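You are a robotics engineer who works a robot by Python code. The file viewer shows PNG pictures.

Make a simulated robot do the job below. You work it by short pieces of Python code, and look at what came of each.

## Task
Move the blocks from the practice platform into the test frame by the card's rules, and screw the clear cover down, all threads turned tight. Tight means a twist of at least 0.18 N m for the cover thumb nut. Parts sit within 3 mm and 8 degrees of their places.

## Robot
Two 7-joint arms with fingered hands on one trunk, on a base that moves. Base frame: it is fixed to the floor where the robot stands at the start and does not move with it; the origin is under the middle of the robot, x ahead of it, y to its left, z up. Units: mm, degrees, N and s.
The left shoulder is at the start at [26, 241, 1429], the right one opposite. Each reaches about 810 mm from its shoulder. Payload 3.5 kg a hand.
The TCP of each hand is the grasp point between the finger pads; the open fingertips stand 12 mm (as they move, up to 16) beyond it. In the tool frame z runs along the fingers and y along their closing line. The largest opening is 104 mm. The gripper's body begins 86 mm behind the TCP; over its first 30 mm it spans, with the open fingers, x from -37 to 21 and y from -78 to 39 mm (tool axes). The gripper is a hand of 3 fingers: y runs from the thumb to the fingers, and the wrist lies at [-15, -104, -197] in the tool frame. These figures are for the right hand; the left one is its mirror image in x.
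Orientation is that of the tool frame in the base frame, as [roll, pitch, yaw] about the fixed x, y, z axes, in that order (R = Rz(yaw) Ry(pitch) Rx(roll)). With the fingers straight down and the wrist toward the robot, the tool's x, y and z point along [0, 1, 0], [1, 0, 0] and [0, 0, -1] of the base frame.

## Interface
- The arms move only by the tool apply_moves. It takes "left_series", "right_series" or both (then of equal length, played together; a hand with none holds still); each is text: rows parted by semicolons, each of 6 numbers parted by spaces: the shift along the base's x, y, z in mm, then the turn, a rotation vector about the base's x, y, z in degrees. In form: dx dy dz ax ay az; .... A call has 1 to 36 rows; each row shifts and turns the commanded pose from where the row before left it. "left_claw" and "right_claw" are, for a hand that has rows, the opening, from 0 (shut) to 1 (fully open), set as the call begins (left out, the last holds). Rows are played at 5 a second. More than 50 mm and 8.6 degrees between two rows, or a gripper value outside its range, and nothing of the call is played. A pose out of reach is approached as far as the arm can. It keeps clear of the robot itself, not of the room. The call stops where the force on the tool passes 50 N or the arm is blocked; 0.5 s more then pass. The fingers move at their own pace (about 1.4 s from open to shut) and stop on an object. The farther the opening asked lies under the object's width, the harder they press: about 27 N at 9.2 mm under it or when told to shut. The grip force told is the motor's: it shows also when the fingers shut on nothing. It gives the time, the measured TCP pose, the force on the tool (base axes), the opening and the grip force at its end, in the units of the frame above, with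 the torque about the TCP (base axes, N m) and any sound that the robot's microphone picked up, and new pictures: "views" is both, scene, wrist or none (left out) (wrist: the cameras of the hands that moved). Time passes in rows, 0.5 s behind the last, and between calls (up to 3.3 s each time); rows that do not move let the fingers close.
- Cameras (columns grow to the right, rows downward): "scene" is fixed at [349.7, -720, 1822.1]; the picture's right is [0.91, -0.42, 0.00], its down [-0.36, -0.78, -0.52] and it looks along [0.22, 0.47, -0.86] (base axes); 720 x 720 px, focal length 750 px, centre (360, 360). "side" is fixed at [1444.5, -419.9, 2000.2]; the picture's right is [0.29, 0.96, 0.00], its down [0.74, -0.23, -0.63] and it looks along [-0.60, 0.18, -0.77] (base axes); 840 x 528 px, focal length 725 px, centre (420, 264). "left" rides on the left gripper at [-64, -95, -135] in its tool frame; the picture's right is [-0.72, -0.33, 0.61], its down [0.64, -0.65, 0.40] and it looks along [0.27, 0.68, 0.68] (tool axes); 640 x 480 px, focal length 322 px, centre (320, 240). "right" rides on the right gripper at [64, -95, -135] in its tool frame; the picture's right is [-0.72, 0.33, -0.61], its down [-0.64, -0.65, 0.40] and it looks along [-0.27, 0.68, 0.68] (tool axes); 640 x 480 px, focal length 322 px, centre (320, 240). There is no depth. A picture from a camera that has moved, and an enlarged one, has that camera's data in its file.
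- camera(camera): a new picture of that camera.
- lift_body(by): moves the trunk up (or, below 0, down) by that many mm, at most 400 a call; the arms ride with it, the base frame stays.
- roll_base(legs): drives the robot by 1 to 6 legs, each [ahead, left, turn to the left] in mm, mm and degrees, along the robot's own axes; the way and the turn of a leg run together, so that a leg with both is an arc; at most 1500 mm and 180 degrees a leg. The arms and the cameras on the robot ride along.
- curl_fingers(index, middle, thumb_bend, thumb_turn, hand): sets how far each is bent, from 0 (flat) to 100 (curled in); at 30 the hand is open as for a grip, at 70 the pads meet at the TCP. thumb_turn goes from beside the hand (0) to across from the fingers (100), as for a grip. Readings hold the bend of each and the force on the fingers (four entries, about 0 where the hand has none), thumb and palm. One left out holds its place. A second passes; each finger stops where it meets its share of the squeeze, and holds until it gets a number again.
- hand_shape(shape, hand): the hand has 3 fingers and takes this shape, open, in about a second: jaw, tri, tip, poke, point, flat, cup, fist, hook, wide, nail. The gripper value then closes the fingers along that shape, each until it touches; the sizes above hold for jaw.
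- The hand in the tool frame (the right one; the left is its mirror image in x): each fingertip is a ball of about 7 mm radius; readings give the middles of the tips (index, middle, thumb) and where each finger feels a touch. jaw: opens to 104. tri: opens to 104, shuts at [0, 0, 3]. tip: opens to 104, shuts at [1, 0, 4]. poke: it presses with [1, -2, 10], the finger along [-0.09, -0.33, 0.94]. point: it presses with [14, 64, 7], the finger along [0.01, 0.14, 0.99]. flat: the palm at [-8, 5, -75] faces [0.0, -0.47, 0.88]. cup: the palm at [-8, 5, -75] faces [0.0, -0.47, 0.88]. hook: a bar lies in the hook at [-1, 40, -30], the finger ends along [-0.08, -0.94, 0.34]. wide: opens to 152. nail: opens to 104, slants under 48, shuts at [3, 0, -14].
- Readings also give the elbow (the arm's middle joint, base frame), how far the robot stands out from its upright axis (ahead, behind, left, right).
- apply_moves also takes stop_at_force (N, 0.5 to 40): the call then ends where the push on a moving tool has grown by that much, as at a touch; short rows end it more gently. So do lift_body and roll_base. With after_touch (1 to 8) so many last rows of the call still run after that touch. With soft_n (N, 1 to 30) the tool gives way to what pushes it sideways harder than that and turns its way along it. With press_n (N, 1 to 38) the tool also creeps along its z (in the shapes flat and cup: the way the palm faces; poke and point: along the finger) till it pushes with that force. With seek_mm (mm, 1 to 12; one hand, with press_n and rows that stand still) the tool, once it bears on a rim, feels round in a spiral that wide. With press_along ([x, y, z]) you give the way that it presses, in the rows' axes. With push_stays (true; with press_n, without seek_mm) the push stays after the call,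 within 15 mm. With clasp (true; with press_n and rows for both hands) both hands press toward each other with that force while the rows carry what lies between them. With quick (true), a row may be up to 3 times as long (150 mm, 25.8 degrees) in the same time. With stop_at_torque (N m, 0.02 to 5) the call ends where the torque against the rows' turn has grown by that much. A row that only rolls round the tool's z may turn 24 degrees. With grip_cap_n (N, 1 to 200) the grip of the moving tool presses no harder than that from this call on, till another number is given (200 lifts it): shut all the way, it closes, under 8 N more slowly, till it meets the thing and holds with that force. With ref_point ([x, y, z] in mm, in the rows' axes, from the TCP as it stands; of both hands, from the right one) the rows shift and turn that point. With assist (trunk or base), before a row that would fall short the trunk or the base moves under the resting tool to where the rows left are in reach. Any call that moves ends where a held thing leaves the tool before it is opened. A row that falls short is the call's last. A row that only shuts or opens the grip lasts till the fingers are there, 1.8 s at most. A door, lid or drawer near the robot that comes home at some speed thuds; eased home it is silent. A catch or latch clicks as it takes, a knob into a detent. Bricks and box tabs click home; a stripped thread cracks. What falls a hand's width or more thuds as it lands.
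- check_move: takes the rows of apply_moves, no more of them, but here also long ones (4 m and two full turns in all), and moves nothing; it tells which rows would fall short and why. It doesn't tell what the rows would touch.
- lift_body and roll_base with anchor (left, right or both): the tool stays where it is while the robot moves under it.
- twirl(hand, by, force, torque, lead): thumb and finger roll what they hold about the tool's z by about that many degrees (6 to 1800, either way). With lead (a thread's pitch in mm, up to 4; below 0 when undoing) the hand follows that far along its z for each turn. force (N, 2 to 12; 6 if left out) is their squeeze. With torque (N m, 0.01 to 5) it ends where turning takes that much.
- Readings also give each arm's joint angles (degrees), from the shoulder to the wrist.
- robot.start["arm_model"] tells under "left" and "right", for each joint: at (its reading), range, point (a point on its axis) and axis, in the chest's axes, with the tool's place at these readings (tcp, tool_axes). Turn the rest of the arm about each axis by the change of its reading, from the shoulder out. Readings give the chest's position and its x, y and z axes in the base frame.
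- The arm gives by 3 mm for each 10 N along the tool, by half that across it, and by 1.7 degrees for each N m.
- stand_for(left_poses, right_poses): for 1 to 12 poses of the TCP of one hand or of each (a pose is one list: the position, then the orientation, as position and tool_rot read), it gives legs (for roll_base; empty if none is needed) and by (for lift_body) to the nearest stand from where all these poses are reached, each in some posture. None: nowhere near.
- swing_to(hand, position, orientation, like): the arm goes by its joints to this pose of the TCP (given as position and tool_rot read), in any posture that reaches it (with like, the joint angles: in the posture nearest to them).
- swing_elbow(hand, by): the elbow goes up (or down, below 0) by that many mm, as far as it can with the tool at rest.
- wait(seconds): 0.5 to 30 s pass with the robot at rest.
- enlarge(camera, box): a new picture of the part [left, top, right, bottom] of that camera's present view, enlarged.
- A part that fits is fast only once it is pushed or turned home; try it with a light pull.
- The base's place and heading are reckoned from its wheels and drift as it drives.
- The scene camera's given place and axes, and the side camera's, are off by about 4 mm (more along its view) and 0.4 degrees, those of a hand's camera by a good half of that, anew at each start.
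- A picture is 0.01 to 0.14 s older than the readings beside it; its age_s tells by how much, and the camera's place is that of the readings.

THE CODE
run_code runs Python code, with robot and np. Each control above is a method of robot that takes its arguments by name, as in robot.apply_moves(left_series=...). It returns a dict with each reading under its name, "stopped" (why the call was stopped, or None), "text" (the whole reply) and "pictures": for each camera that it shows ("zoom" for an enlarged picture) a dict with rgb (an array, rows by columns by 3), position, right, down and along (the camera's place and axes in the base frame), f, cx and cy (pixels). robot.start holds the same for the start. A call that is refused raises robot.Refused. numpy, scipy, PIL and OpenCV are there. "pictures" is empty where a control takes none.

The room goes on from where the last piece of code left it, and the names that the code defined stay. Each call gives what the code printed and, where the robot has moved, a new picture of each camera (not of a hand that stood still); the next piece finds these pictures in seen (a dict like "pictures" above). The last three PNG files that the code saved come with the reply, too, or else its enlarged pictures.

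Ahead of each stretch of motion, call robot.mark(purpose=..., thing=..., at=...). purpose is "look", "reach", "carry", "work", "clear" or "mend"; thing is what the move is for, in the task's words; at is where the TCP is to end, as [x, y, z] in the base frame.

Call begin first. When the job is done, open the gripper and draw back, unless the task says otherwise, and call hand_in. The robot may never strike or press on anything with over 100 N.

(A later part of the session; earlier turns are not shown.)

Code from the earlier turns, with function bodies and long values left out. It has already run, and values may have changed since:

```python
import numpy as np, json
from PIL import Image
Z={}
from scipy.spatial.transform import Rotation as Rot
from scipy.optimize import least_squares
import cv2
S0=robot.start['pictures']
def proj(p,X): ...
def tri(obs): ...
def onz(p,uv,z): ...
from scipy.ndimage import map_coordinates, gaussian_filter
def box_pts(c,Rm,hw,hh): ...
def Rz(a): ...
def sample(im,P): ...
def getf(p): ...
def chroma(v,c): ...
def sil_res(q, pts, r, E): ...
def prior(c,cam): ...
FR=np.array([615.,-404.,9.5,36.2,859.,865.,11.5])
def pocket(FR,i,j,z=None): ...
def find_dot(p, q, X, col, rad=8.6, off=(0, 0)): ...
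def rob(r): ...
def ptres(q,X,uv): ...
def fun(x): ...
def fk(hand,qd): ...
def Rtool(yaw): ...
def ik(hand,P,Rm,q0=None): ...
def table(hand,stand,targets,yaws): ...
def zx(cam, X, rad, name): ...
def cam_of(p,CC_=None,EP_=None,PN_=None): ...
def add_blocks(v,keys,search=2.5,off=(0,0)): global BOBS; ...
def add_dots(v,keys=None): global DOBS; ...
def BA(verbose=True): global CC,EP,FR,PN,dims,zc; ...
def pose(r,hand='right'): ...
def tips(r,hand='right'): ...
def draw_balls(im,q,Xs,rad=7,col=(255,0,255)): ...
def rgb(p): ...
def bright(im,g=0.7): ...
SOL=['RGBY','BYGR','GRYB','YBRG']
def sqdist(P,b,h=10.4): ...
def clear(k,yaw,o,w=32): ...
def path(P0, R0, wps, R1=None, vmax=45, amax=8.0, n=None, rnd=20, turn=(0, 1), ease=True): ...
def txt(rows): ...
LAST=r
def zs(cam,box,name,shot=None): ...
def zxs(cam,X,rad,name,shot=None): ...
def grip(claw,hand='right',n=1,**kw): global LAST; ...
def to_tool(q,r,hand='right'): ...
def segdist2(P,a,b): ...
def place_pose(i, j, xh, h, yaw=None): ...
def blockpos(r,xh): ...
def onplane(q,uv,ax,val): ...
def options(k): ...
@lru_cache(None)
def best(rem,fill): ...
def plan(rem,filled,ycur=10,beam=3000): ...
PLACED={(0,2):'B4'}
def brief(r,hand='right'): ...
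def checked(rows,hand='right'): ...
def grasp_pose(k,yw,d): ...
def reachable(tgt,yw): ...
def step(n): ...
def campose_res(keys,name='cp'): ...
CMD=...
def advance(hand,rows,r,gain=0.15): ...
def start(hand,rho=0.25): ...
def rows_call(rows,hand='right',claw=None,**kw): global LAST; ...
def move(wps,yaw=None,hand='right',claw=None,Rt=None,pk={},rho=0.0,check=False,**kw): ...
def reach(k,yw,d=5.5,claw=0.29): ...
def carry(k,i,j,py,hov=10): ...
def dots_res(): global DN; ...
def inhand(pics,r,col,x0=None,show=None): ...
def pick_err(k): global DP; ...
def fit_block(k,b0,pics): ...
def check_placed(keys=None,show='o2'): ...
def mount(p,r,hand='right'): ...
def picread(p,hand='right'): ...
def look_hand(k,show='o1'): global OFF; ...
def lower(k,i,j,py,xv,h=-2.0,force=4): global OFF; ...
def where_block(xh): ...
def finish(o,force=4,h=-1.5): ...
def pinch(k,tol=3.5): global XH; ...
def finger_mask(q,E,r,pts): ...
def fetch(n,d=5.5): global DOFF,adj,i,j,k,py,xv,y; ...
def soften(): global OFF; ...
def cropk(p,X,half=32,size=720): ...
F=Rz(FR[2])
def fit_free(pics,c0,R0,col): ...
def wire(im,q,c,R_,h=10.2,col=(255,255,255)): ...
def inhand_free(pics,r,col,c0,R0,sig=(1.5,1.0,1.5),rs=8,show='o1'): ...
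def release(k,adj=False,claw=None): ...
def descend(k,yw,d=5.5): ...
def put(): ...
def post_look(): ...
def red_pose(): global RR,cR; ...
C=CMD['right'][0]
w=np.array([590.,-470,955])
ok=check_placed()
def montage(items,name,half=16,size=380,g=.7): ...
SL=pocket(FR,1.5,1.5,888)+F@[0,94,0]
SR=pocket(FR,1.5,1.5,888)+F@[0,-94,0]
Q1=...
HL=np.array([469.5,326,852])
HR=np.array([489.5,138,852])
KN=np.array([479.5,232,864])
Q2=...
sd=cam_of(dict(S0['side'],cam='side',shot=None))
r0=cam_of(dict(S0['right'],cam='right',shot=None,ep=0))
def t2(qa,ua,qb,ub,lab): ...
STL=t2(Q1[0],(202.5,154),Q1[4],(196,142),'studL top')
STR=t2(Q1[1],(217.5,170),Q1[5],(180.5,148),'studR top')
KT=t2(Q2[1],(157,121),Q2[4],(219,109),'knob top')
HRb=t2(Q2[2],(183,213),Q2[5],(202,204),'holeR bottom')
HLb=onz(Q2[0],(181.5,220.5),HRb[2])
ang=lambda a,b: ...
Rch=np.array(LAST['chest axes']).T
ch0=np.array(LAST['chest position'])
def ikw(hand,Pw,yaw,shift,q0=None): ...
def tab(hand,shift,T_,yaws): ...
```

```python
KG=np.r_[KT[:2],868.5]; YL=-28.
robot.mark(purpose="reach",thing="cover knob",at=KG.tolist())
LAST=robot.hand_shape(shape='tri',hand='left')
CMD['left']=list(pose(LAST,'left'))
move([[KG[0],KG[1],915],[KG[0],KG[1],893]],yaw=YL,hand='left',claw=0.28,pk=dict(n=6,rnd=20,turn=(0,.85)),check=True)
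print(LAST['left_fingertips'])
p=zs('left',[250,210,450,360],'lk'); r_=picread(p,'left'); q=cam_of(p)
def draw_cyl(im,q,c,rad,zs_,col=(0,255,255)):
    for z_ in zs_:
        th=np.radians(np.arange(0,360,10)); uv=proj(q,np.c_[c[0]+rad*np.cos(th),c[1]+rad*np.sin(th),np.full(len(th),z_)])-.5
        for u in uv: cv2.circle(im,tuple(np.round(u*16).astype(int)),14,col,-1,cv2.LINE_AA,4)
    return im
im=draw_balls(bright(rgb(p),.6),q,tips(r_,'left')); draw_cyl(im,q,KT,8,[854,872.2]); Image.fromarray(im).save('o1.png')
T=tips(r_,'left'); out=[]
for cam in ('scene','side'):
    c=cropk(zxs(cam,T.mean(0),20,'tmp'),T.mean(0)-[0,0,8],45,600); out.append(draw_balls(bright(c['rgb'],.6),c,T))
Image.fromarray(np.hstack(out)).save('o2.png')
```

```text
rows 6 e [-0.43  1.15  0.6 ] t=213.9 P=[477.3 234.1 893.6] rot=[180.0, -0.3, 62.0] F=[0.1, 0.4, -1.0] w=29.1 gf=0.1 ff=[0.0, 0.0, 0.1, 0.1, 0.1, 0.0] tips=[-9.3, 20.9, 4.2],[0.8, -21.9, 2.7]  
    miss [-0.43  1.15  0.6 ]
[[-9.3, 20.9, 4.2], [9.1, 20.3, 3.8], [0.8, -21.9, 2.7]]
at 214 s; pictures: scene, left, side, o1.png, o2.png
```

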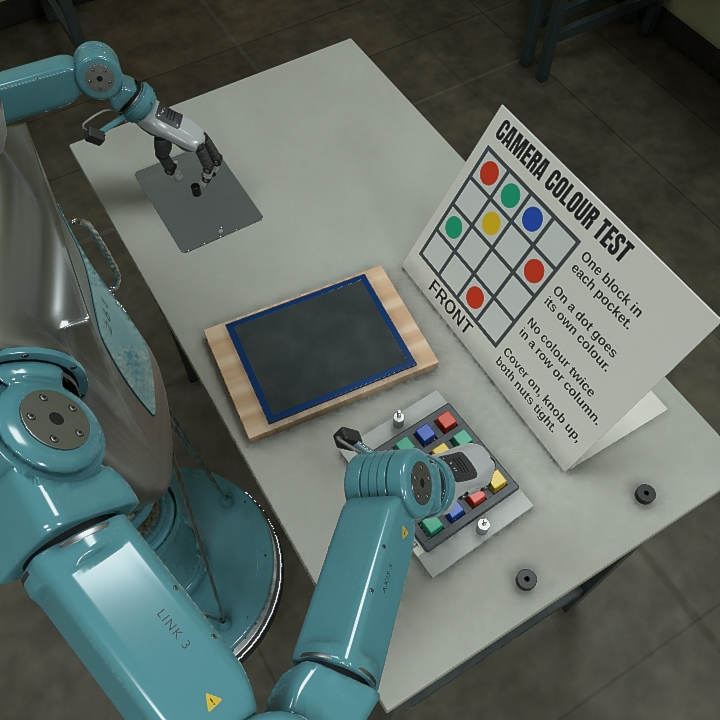

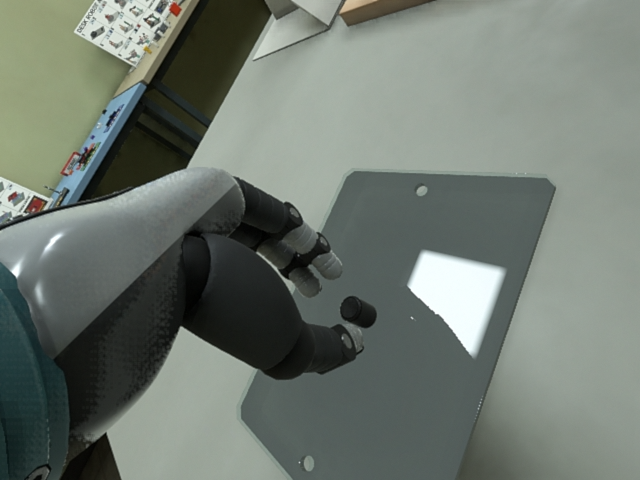

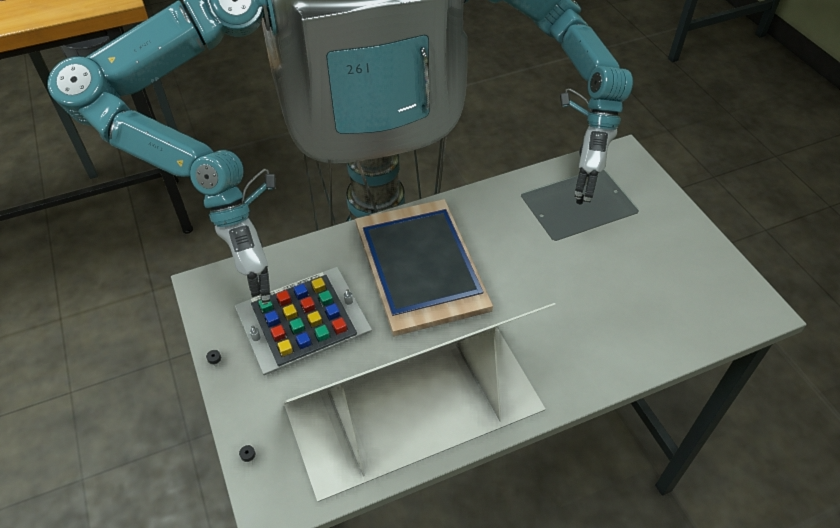

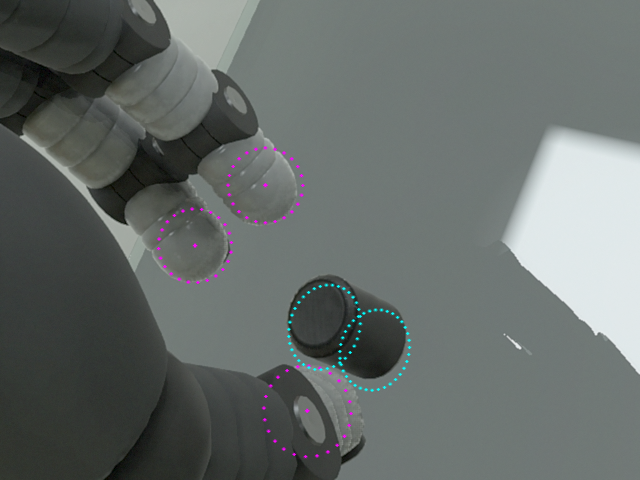

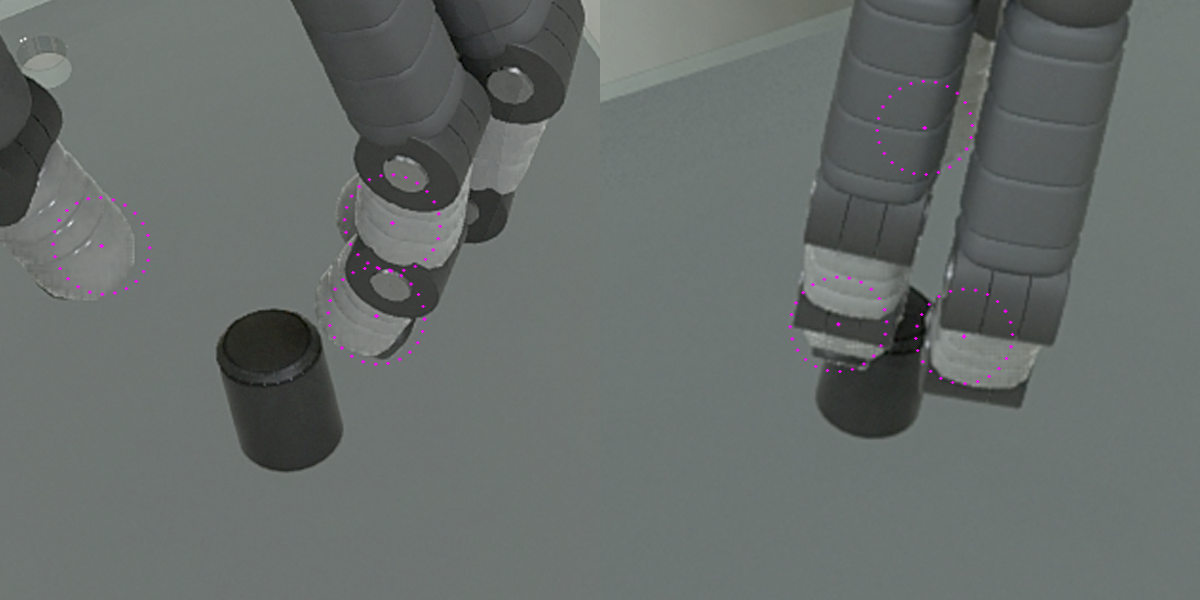

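```python
Pp,Rp=pose(r_,'left'); true=Pp-Rp@np.array([-0.4,2.0,-0.3]); u=true-CMD['left'][0]; print(u)
tgt=KG-Rtool(YL)@np.array([0,0.8,0])-0.7*u
move([tgt],yaw=YL,hand='left',pk=dict(n=3),stop_at_force=6)
grip(0.0,hand='left',grip_cap_n=15); print(LAST['left_fingertips'],LAST.get('left_touch'))
p=zs('left',[250,210,450,360],'lk'); r_=picread(p,'left'); q=cam_of(p)
im=draw_balls(bright(rgb(p),.6),q,tips(r_,'left')); draw_cyl(im,q,KT,8,[854,872.2]); Image.fromarray(im).save('o1.png')
T=tips(r_,'left'); out=[]
for cam in ('scene','side'):
    c=cropk(zxs(cam,T.mean(0),20,'tmp'),T.mean(0),45,600); out.append(draw_cyl(bright(c['rgb'],.6),c,KT,8,[854,872.2]))
Image.fromarray(np.hstack(out)).save('o2.png')
```

```text
[-1.33  1.29  0.37]
rows 3 e [ 2.04 -1.42  0.46] t=215.2 P=[480.  231.  868.7] rot=[180.0, -0.3, 62.0] F=[-0.4, 0.6, 0.8] w=29.8 gf=0.1 ff=[0.1, 0.1, 0.0, 0.1, 0.0, 0.0] tips=[-9.3, 20.9, 4.2],[0.2, -22.4, 3.0]  
    miss [ 2.04 -1.42  0.46]
t=216.8 P=[480.1 231.  868.6] rot=[180.0, -0.3, 62.0] F=[-0.3, -0.1, 0.2] w=7.8 gf=14.9 ff=[6.6, 5.5, 0.0, 0.0, 12.9, 0.0] tips=[-8.2, 9.7, 4.2],[0.1, -12.4, 2.8]  
[[-8.2, 9.7, 4.2], [8.5, 9.1, 3.9], [0.1, -12.4, 2.8]] [[-5.3, 5.5, 4.4], [6.3, 5.8, 3.6], [0.2, -7.8, 3.5]]
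at 217 s; pictures: scene, left, side, o1.png, o2.png
```

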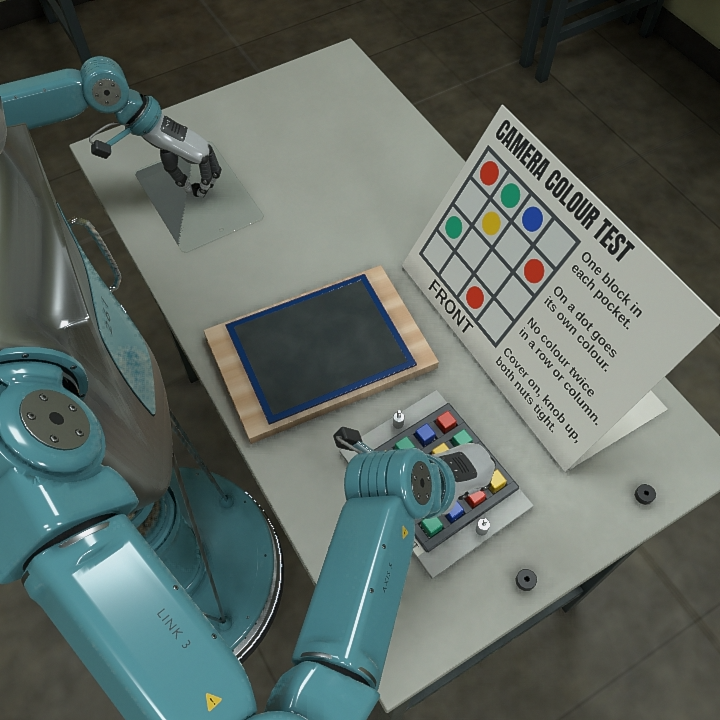

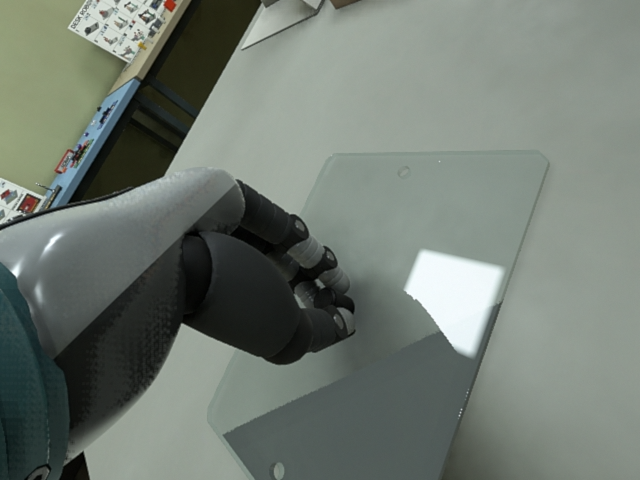

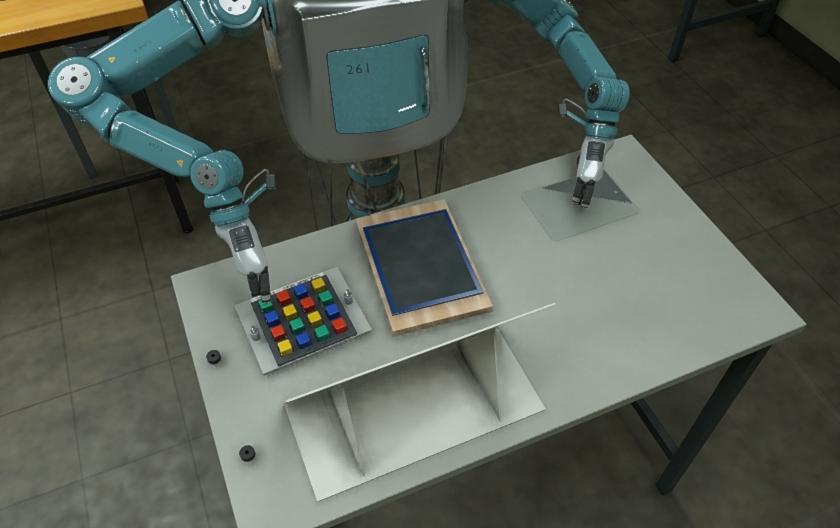

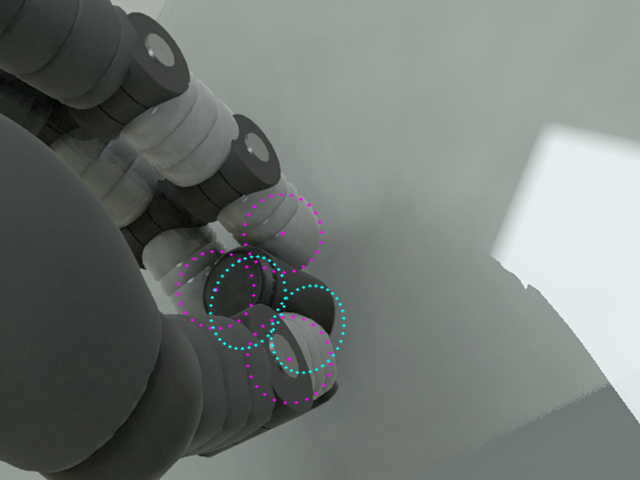

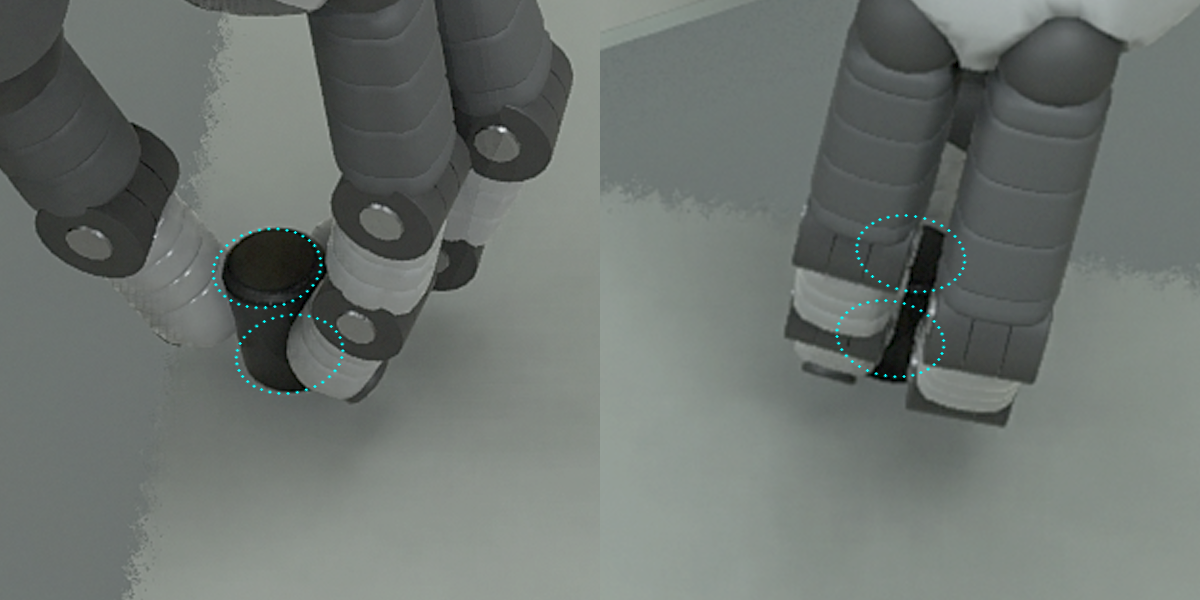

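```python
C=CMD['left'][0]
robot.mark(purpose="carry",thing="clear cover",at=[614.,-408.,901.])
move([[C[0],C[1],905],[C[0]+25,C[1]-60,945]],hand='left',pk=dict(n=6,rnd=25),check=True)
print(LAST['left_fingertips'],LAST.get('left_touch'))
def enh(im,lo=1,hi=99):
    g=cv2.cvtColor(im,cv2.COLOR_RGB2GRAY).astype(np.float32); d=gaussian_filter(g,0.8)-gaussian_filter(g,25)
    return cv2.cvtColor(np.clip(128+d*6,0,255).astype(np.uint8),cv2.COLOR_GRAY2RGB)
p=robot.camera(camera='left')['pictures']['left']; Image.fromarray(np.hstack([rgb(p),enh(rgb(p))])).save('o1.png')
```

```text
rows 6 e [-0.07  0.49  0.3 ] t=218.5 P=[503.2 172.7 945.3] rot=[-180.0, 0.1, 62.0] F=[0.4, 0.2, -1.1] w=7.2 gf=15.4 ff=[6.2, 5.8, 0.1, 0.0, 12.8, 0.0] tips=[-8.2, 9.7, 4.2],[0.1, -12.4, 2.8]  
    miss [-0.07  0.49  0.3 ]
[[-8.2, 9.7, 4.2], [8.5, 9.1, 3.9], [0.1, -12.4, 2.8]] [[-5.5, 6.1, 4.3], [5.4, 6.3, 3.1], [-0.6, -6.4, 2.5]]
at 218 s; pictures: scene, left, side, o1.png
```

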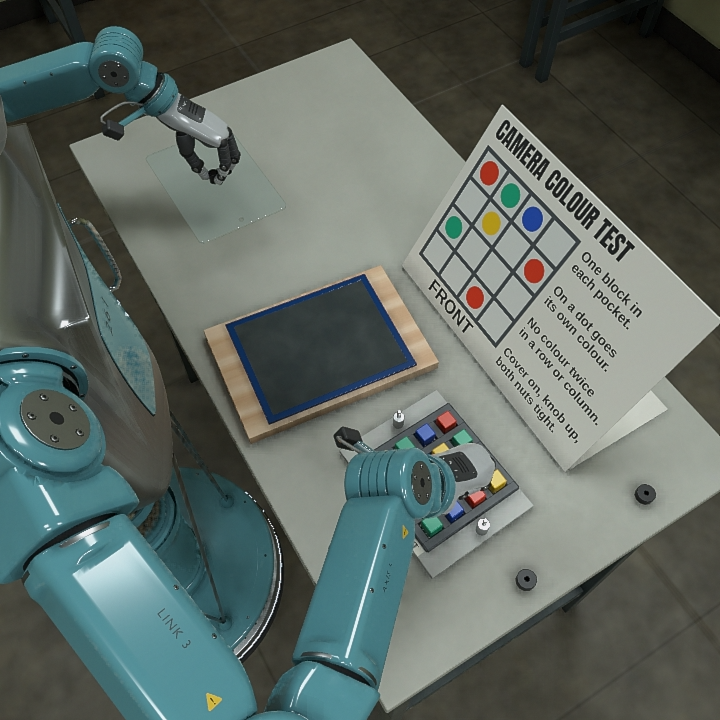

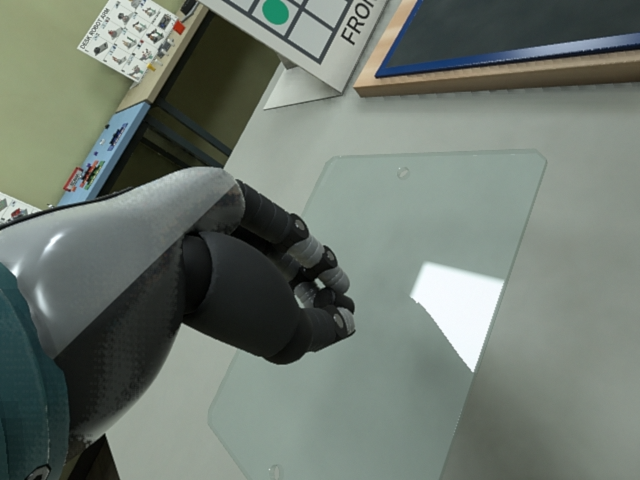

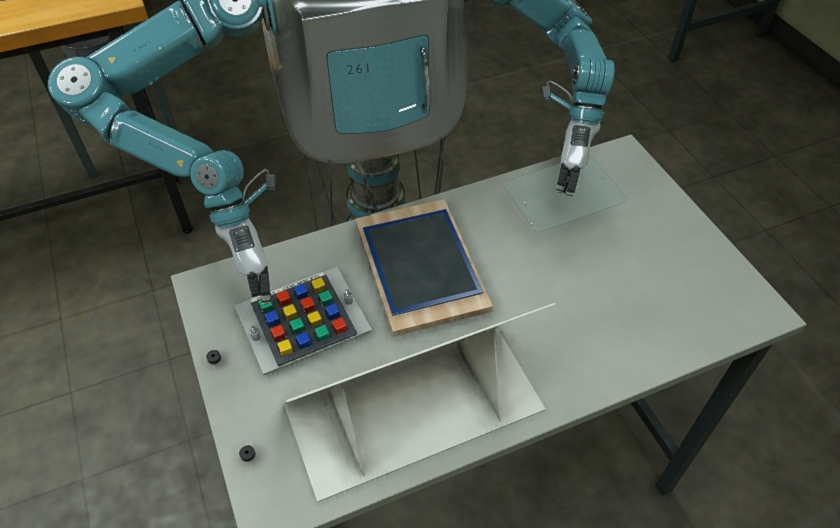

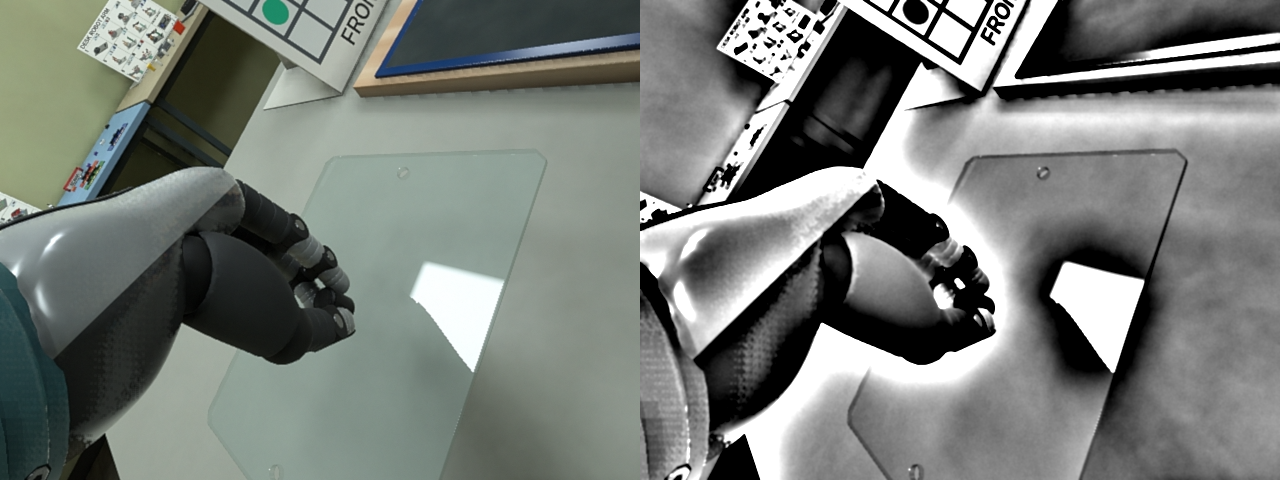

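```python
# outline size from the start pictures (dark underside)
Rc0=Rz(ang(HLb,HRb)); c0=(HLb+HRb)/2
for v,uvs in (('sc_cover',[(46,239),(57,221),(398,86),(419,91),(661,441),(655,457),(293,614),(270,609)]),('sd_cover',[(123,232),(128,221),(524,95),(543,100),(714,305),(712,317),(299,457),(280,452)])):
    q=cam_of(Z[v]); print(np.array([Rc0.T@(onz(q,u,849.6)-c0) for u in uvs])[:,:2].round(1).tolist())
p=robot.camera(camera='left')['pictures']['left']; r_=picread(p,'left'); P,R_=pose(r_,'left')
Rcov=Rc0; ccov=P+np.array([0,0,-18.9])   # underside centre
hl=ccov+Rcov@[0,94.35,2]; hr=ccov+Rcov@[0,-94.35,2]
items=[]
for X_ in (hl,hr):
    for cam in ('left','scene','side'): items.append((zxs(cam,X_,12,'h%d_%s'%(len(items)//3,cam)),X_))
out=[];QH=[]
for p_,X_ in items:
    c=cropk(p_,X_,14,400); QH.append(c); g=gaussian_filter(cv2.cvtColor(c['rgb'],cv2.COLOR_RGB2GRAY).astype(np.float32),1.5); m=np.median(g)
    out.append(np.clip(128+(g-m)*5,0,255).astype(np.uint8))
Image.fromarray(np.vstack([np.hstack(out[:3]),np.hstack(out[3:])])).save('o1.png')
```

```text
[[-75.7, 102.4], [-68.7, 108.9], [70.5, 108.4], [76.2, 101.8], [75.2, -102.7], [69.9, -108.3], [-70.1, -107.6], [-76.0, -101.5]]
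[[-70.4, -107.5], [-75.6, -102.3], [-75.7, 102.3], [-69.5, 108.5], [69.9, 107.1], [75.6, 102.3], [75.4, -102.2], [69.8, -108.2]]
at 218 s; pictures: o1.png
```

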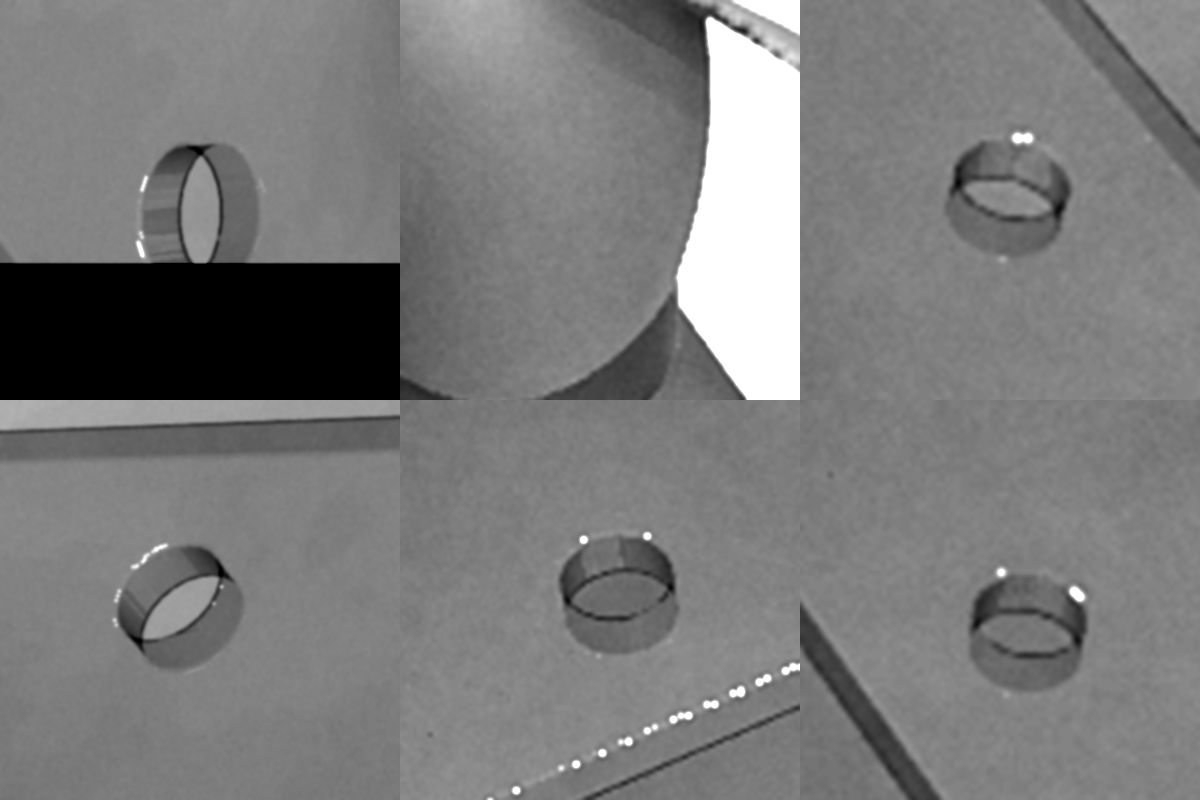

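```python
CA,CB,HS=75.7,108.2,94.35
def cover_edges(p,q,c,Rc,search=4):
    # c: mid-thickness centre; returns rows (side, u, v)
    g=cv2.cvtColor(rgb(p),cv2.COLOR_RGB2GRAY).astype(np.float32)[...,None]; H,W=g.shape[:2]; out=[]
    for sidx,(o,d,L) in enumerate([((CA,0),(0,1),95),((-CA,0),(0,1),95),((0,CB),(1,0),62),((0,-CB),(1,0),62)]):
        o=np.r_[o,0.];d=np.r_[d,0.]
        for t in np.linspace(-L,L,11):
            Xs=c+(o+np.outer(t+np.linspace(-5,5,21),d))@Rc.T; uv=proj(q,Xs)
            if uv.min()<15 or uv[:,0].max()>W-15 or uv[:,1].max()>H-15: continue
            e=uv[-1]-uv[0]; e/=np.linalg.norm(e); n=np.array([e[1],-e[0]]); sc=q['f']/((Xs[10]-q['position'])@q['along'])
            bw=abs((proj(q,Xs[10]+Rc[:,2]*2)-proj(q,Xs[10]-Rc[:,2]*2))@n)
            if bw<1.5: continue
            s=np.arange(-(search*sc+bw*1.5),search*sc+bw*1.5,.25)
            pr=np.median(sample(g,uv[:,None,:]+s[None,:,None]*n)[...,0],0)
            kk=max(int(bw/.25),4); cs=np.convolve(pr,np.ones(kk)/kk,'same')
            sco=np.minimum(np.roll(cs,kk),np.roll(cs,-kk))-cs+0.5*((np.roll(cs,kk)+np.roll(cs,-kk))/2-cs); sco[np.abs(s)>search*sc]=-99
            im_=np.argmax(sco)
            if sco[im_]>3 and np.ptp(pr)<60: out.append((sidx,*(uv[10]+s[im_]*n)))
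    return np.array(out).reshape(-1,3)
SIDES=[((CA,0,0),(0,1,0)),((-CA,0,0),(0,1,0)),((0,CB,0),(1,0,0)),((0,-CB,0),(1,0,0))]
def edge_res(q,c,Rc,E):
    a=np.array([c+Rc@np.array(SIDES[int(s)][0],float) for s in E[:,0]]); b=np.array([Rc@np.array(SIDES[int(s)][1],float) for s in E[:,0]])
    d=q['along']+np.outer((E[:,1]-q['cx'])/q['f'],q['right'])+np.outer((E[:,2]-q['cy'])/q['f'],q['down'])
    n=np.cross(d,b); n/=np.linalg.norm(n,axis=1)[:,None]; return np.einsum('ij,ij->i',n,q['position']-a)
def fit_cover(pics,holes,c0,R0):
    # holes: list of (camera dict, is_hand, +1/-1, pixel)
    x=np.zeros(12); Q=[cam_of(p) for p in pics]
    def un(x): return c0+x[:3],Rot.from_rotvec(np.radians(x[3:6])).as_matrix()@R0
    def hq(q,x):
        Rr=Rot.from_rotvec(np.radians(x[9:12])).as_matrix(); o=dict(q); o['position']=c0+Rr@(q['position']-c0)+x[6:9]
        for a in('right','down','along'): o[a]=Rr@q[a]
        return o
    for se in (4,2,1.2):
        c,Rc=un(x); O=[cover_edges(p,hq(q,x) if p['cam'] in('left','right') else q,c,Rc,se) for p,q in zip(pics,Q)]
        def f(x):
            c,Rc=un(x)
            r1=[edge_res(hq(q,x) if p['cam'] in('left','right') else q,c,Rc,E)/.4 for p,q,E in zip(pics,Q,O) if len(E)]
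            r1=np.concatenate(r1+[[0]]); r1=np.sign(r1)*np.sqrt(np.log1p(r1**2))
            r2=[ptres(hq(q,x) if h else q,c+Rc@[0,sg*HS,0],np.array(uv))/.12 for q,h,sg,uv in holes]
            return np.concatenate([r1]+r2+[x[6:9]/2,x[9:]/.3,x[:3]/5,x[3:6]/3])
        s=least_squares(f,x); x=s.x
    c,Rc=un(x); print('edges',[len(E) for E in O],'med',np.median(np.abs(s.fun)).round(2),'hand cam shift',x[6:],'sd',np.sqrt(np.diag(np.linalg.inv(s.jac.T@s.jac)))[:6])
    return c,Rc,x[6:9],Rot.from_rotvec(np.radians(x[9:12])).as_matrix()
pics=[zs('left',[190,130,640,480],'cv_l'),zxs('scene',ccov,135,'cv_s'),zxs('side',ccov,120,'cv_d')]
holes=[(QH[0],1,1,(200,215)),(QH[2],0,1,(208,197)),(QH[3],1,-1,(181,208)),(QH[4],0,-1,(219,194)),(QH[5],0,-1,(228,233))]
cc_,Rc_,sh,shR=fit_cover(pics,holes,ccov+[0,0,2],Rcov)
print(cc_,np.degrees(Rot.from_matrix(Rc_).as_rotvec()))
Pt=ccov+[0,0,2]+shR@(P-ccov-[0,0,2])+sh; Rt_=shR@R_
CT=Rt_.T@(cc_-Pt); RCT=Rt_.T@Rc_; print('in tool',CT,'true-cmd',Pt-CMD['left'][0])
```

```text
edges [23, 27, 38] med 0.58 hand cam shift [ 0.33  1.01 -1.4  -0.01  0.49 -0.03] sd [0.11 0.1  0.14 0.05 0.13 0.05]
[502.69 173.3  927.84] [0.31 1.58 7.  ]
in tool [ 0.47  0.08 16.76] true-cmd [-0.69  0.68 -0.44]
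at 218 s; pictures: 519_zoom.png, 521_zoom.png, 523_zoom.png
```

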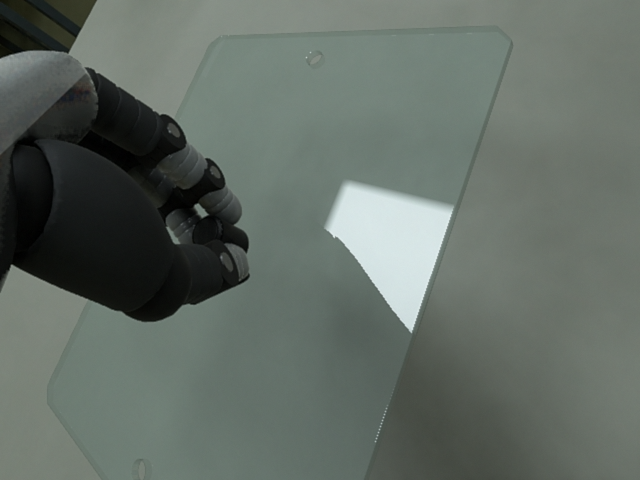

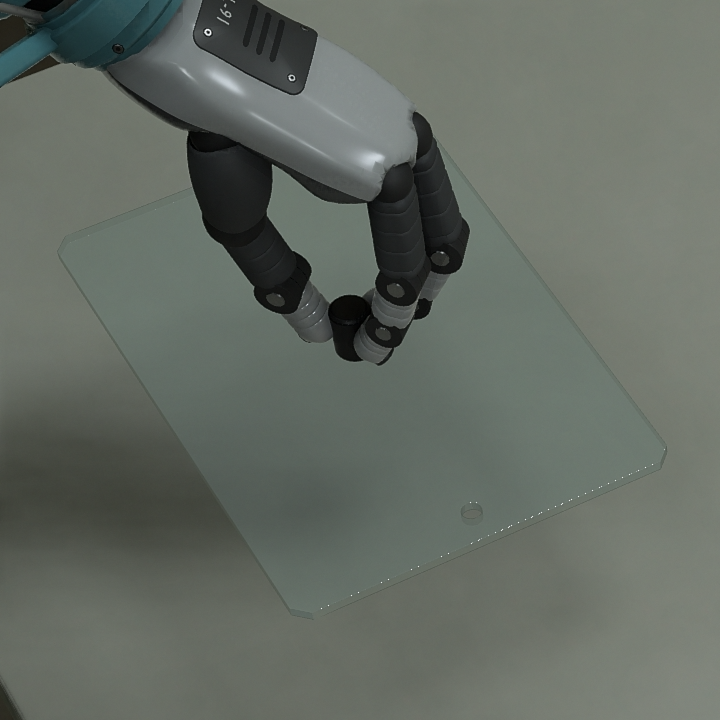

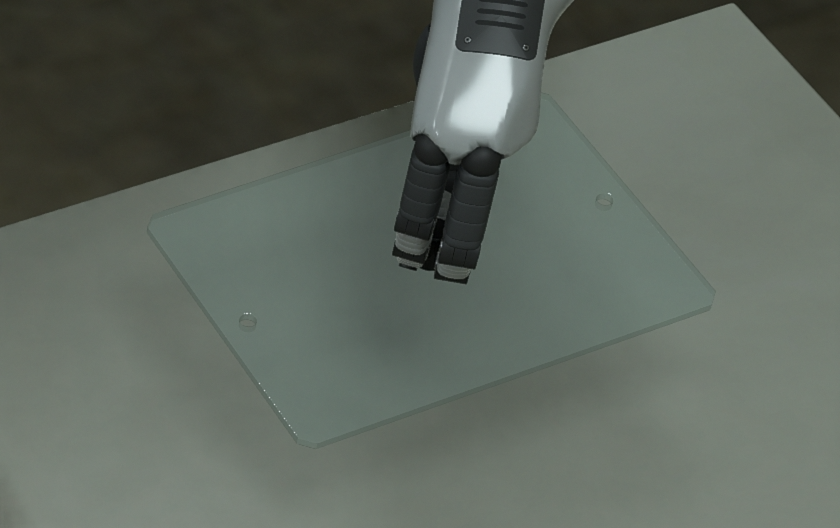

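```python
RCmdL=CMD['left'][1].copy(); Rcov_cmd=RCmdL.T@Rc_      # cover axes in the commanded tool frame
b0=np.array(LAST['robot x, y, heading'])
robot.mark(purpose="carry",thing="clear cover",at=[614.,-408.,901.])
LAST=robot.roll_base(legs=[[50,-230,0]])
b1=np.array(LAST['robot x, y, heading']); print(LAST['stopped'],b0,b1,LAST['chest position'])
for h in ('left','right'):
    C,RC=CMD[h]; Rd=Rz(b1[2]-b0[2]); C2=np.r_[b1[:2],0]+Rd@(C-np.r_[b0[:2],0]); print(h,pose(LAST,h)[0]-C2); CMD[h]=[C2,Rd@RC]; brief(LAST,h)
```

```text
None [ 165.6 -155.     0.1] [ 220.6 -385.5   -0.1] [245.3, -385.3, 1287.6]
left [-5.2   3.6   0.75]
t=220.6 P=[554.2 -55.8 945.8] rot=[-179.9, -0.1, 62.1] F=[-0.5, 0.0, -1.3] w=7.2 gf=15.3 ff=[6.3, 5.9, 0.0, 0.0, 12.6, 0.1] tips=[-8.2, 9.7, 4.2],[0.1, -12.4, 2.8]  
right [-0.85  3.08 -0.66]
t=220.6 P=[ 643.2 -698.8  954.4] rot=[179.9, 0.3, 95.1] F=[0.2, -0.7, -0.3] w=43.2 gf=0.1 ff=[0.0, 0.1, 0.0, 0.0, 0.0, 0.0] tips=[-0.1, 29.0, 4.7],[-0.4, -29.6, 3.3]
at 221 s; pictures: scene, right, left, side
```

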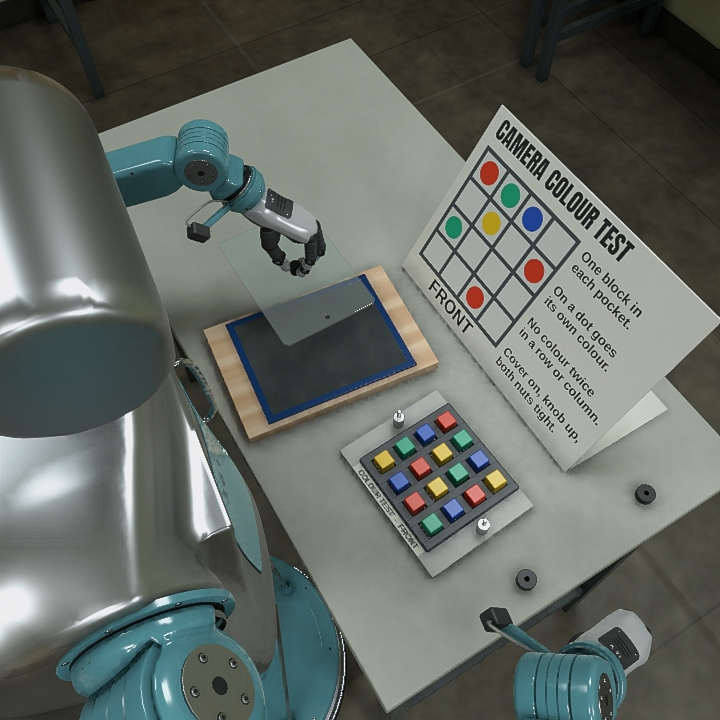

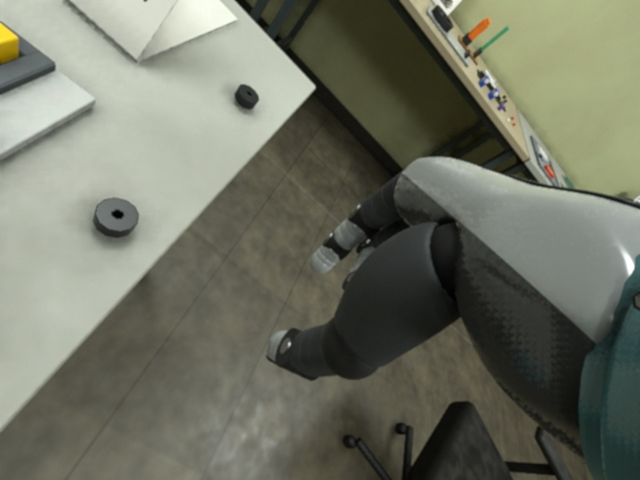

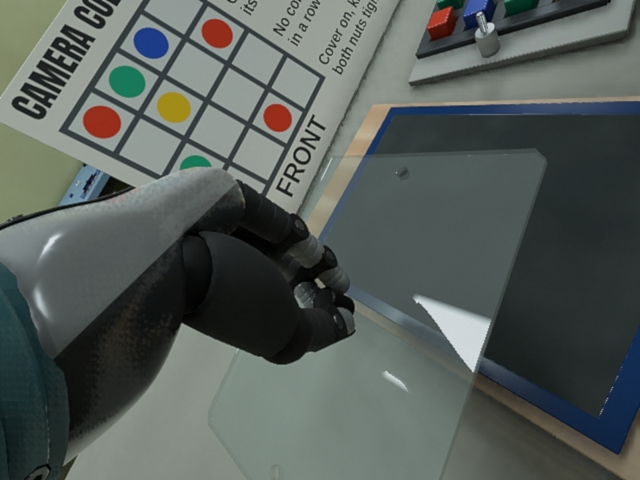

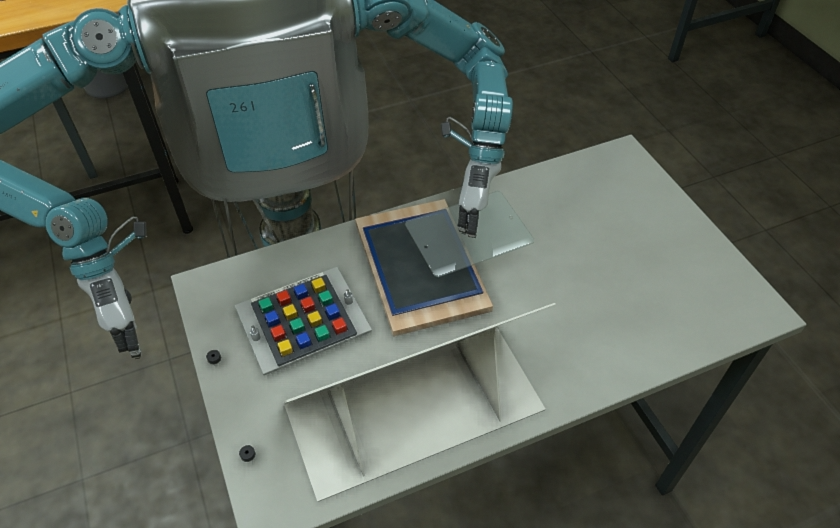

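```python
print(check_placed(show='o2'))
P,R_=pose(LAST,'left'); cg=P+R_@CT; Rg=R_@RCT
def hole_crops(cg,Rg,cams=('left','scene','side'),half=14,gain=4,name='o1',dz=0):
    out=[];QH=[]
    for sg in (1,-1):
        X_=cg+Rg@[0,sg*HS,dz]
        for cam in cams:
            p_=zxs(cam,X_,12,'tmp'); c=cropk(p_,X_,half,400); QH.append(c)
            g=gaussian_filter(cv2.cvtColor(c['rgb'],cv2.COLOR_RGB2GRAY).astype(np.float32),1.2); m=np.median(g[120:280,120:280])
            im=np.clip(128+(g-m)*gain,0,255).astype(np.uint8); im[::50,:6]=255; im[:6,::50]=255; out.append(im)
    n=len(cams); Image.fromarray(np.vstack([np.hstack(out[:n]),np.hstack(out[n:])])).save(name+'.png'); return QH
QH=hole_crops(cg,Rg)
```

```text
placed (0, 2) B4 [-0.02 -0.45  0.27] [-0.01 -0.34  0.17] [40, 40]
  placed (2, 2) Y4 [ 0.72 -0.44  0.24] [-0.1  -0.09  0.19] [40, 40]
  placed (1, 0) B1 [-0.61  0.58  0.2 ] [0.21 0.44 0.34] [40, 40]
  placed (1, 2) G4 [0.59 0.62 0.19] [0.13 0.15 0.24] [40, 40]
  placed (2, 0) G1 [0.14 0.56 0.13] [0.38 0.36 0.32] [40, 40]
  placed (0, 0) R2 [-0.36 -0.52  0.28] [-0.08  0.2  -0.  ] [40, 40]
  placed (3, 0) Y3 [ 0.47 -0.13  0.12] [0.02 0.61 0.11] [40, 40]
  placed (2, 3) B3 [-0.41  0.19  0.27] [ 0.07 -0.2   0.92] [40, 40]
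  placed (0, 3) Y2 [ 0.16 -0.03  0.34] [ 0.47 -1.09 -2.64] [40, 40]
  placed (3, 3) G2 [ 0.58 -0.27  0.21] [ 0.4  -0.49  0.3 ] [40, 40]
  placed (1, 3) R4 [ 0.25 -0.71  0.36] [-0.09 -0.56  0.02] [40, 40]
  placed (3, 2) R1 [-0.71  0.13  0.23] [0.02 0.35 0.11] [40, 40]
  placed (0, 1) G3 [0.55 0.38 0.19] [ 0.28 -0.32  0.22] [40, 40]
  placed (1, 1) Y1 [ 0.61 -0.37  0.25] [-0.15 -0.08 -0.04] [40, 40]
  placed (2, 1) R3 [-0.69 -0.07  0.27] [-0.03 -0.05 -0.02] [40, 40]
  placed (3, 1) B2 [-0.76 -0.63  0.14] [-0.04  0.58  0.04] [40, 40]
True
at 221 s; pictures: o2.png, o1.png
```

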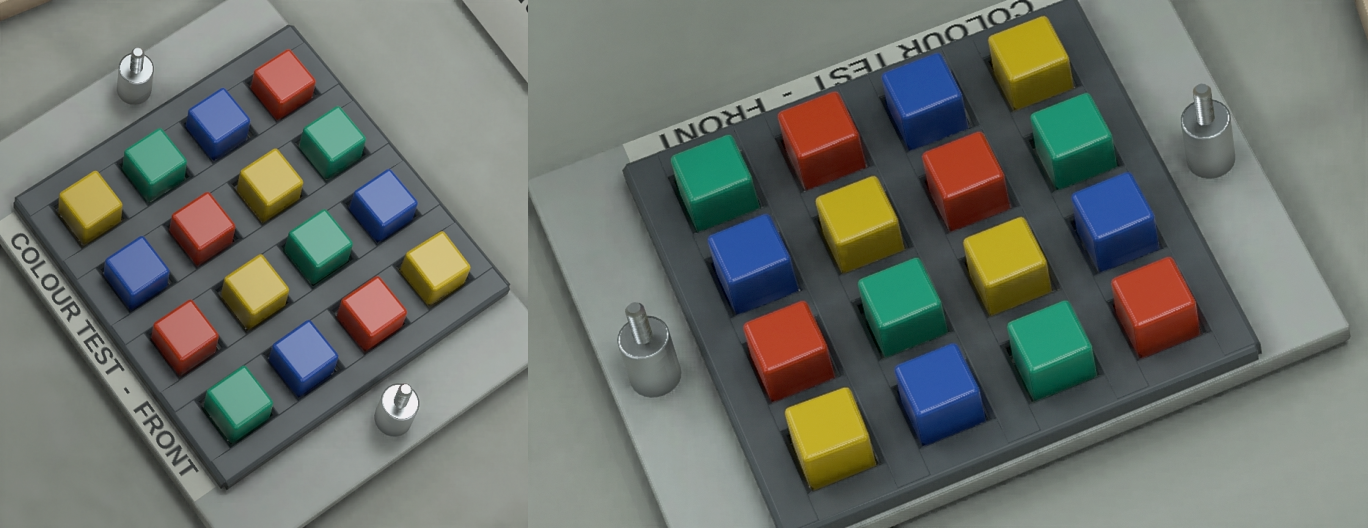

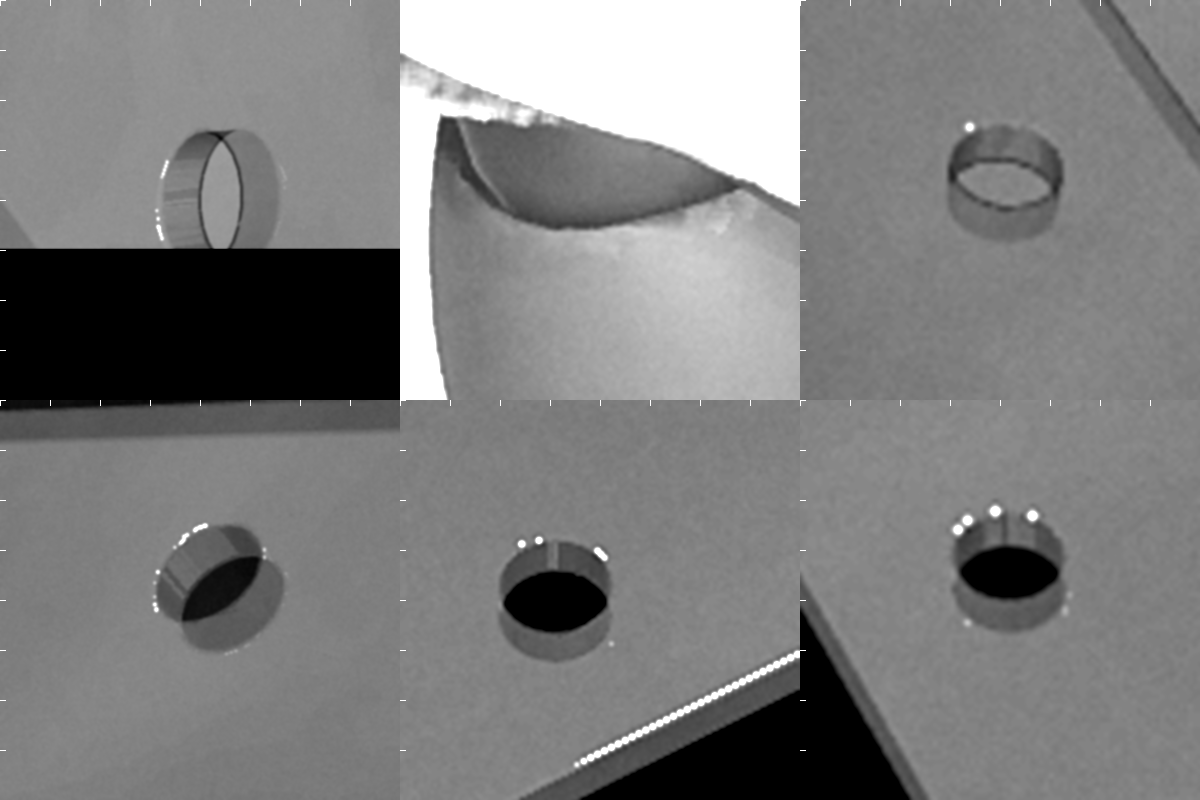

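```python
def cover_now(px,cg,Rg):
    pics=[zs('left',[190,130,640,480],'cv_l'),zxs('scene',cg,135,'cv_s'),zxs('side',cg,120,'cv_d')]
    holes=[(QH[n],n%3==0,1 if n<3 else -1,uv) for n,uv in px.items()]
    c,Rc,sh,shR=fit_cover(pics,holes,cg,Rg)
    print('cover',c,np.degrees(Rot.from_matrix(Rc).as_rotvec()))
    for sg,S_ in ((1,STL),(-1,STR)): print('  hole-stud',F.T@(c+Rc@[0,sg*HS,-2]-S_))
    return c,Rc
cc_,Rc_=cover_now({0:(221,199),2:(205,184),3:(221,189),4:(155,201),5:(209,172)},cg,Rg)
SM=(STL+STR)/2; RS=Rz(ang(STL,STR))
def cover_move(cc_,Rc_,wps,pk={},frac=1.0,**kw):
    dR=Rot.from_rotvec(frac*Rot.from_matrix(RS@Rc_.T).as_rotvec()).as_matrix()
    C,RC=CMD['left']; off=RC@CT; off2=dR@off
    W=[C+(np.array(w)-off2)-(cc_-off) for w in wps]
    return move(W,Rt=dR@RC,hand='left',pk=pk,**kw)
cover_move(cc_,Rc_,[[SM[0]-10,SM[1]+60,932],[SM[0],SM[1],925],[SM[0],SM[1],904.8]],pk=dict(n=16,rnd=12,turn=(0,.6)),check=True)
cg=np.r_[SM[:2],904.8]; QH=hole_crops(cg,RS,gain=2.5)
```

```text
edges [9, 17, 17] med 0.47 hand cam shift [-1.35  2.5  -0.62  0.06  0.1  -0.04] sd [0.1  0.09 0.14 0.07 0.22 0.06]
cover [551.92 -53.85 928.22] [0.38 0.77 7.09]
  hole-stud [  2.09 359.79  29.49]
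  hole-stud [ -6.4  359.96  27.93]
rows 16 e [-5.42  2.36  1.48] t=224.2 P=[ 616.  -411.4  923.1] rot=[179.0, 0.2, 64.9] F=[0.4, -0.8, -2.1] w=7.6 gf=15.0 ff=[7.0, 7.5, 0.0, 0.0, 13.4, 0.1] tips=[-8.2, 9.7, 4.2],[0.0, -11.8, 1.6]  
    miss [-5.42  2.36  1.48]
at 224 s; pictures: scene, left, side, o1.png
```

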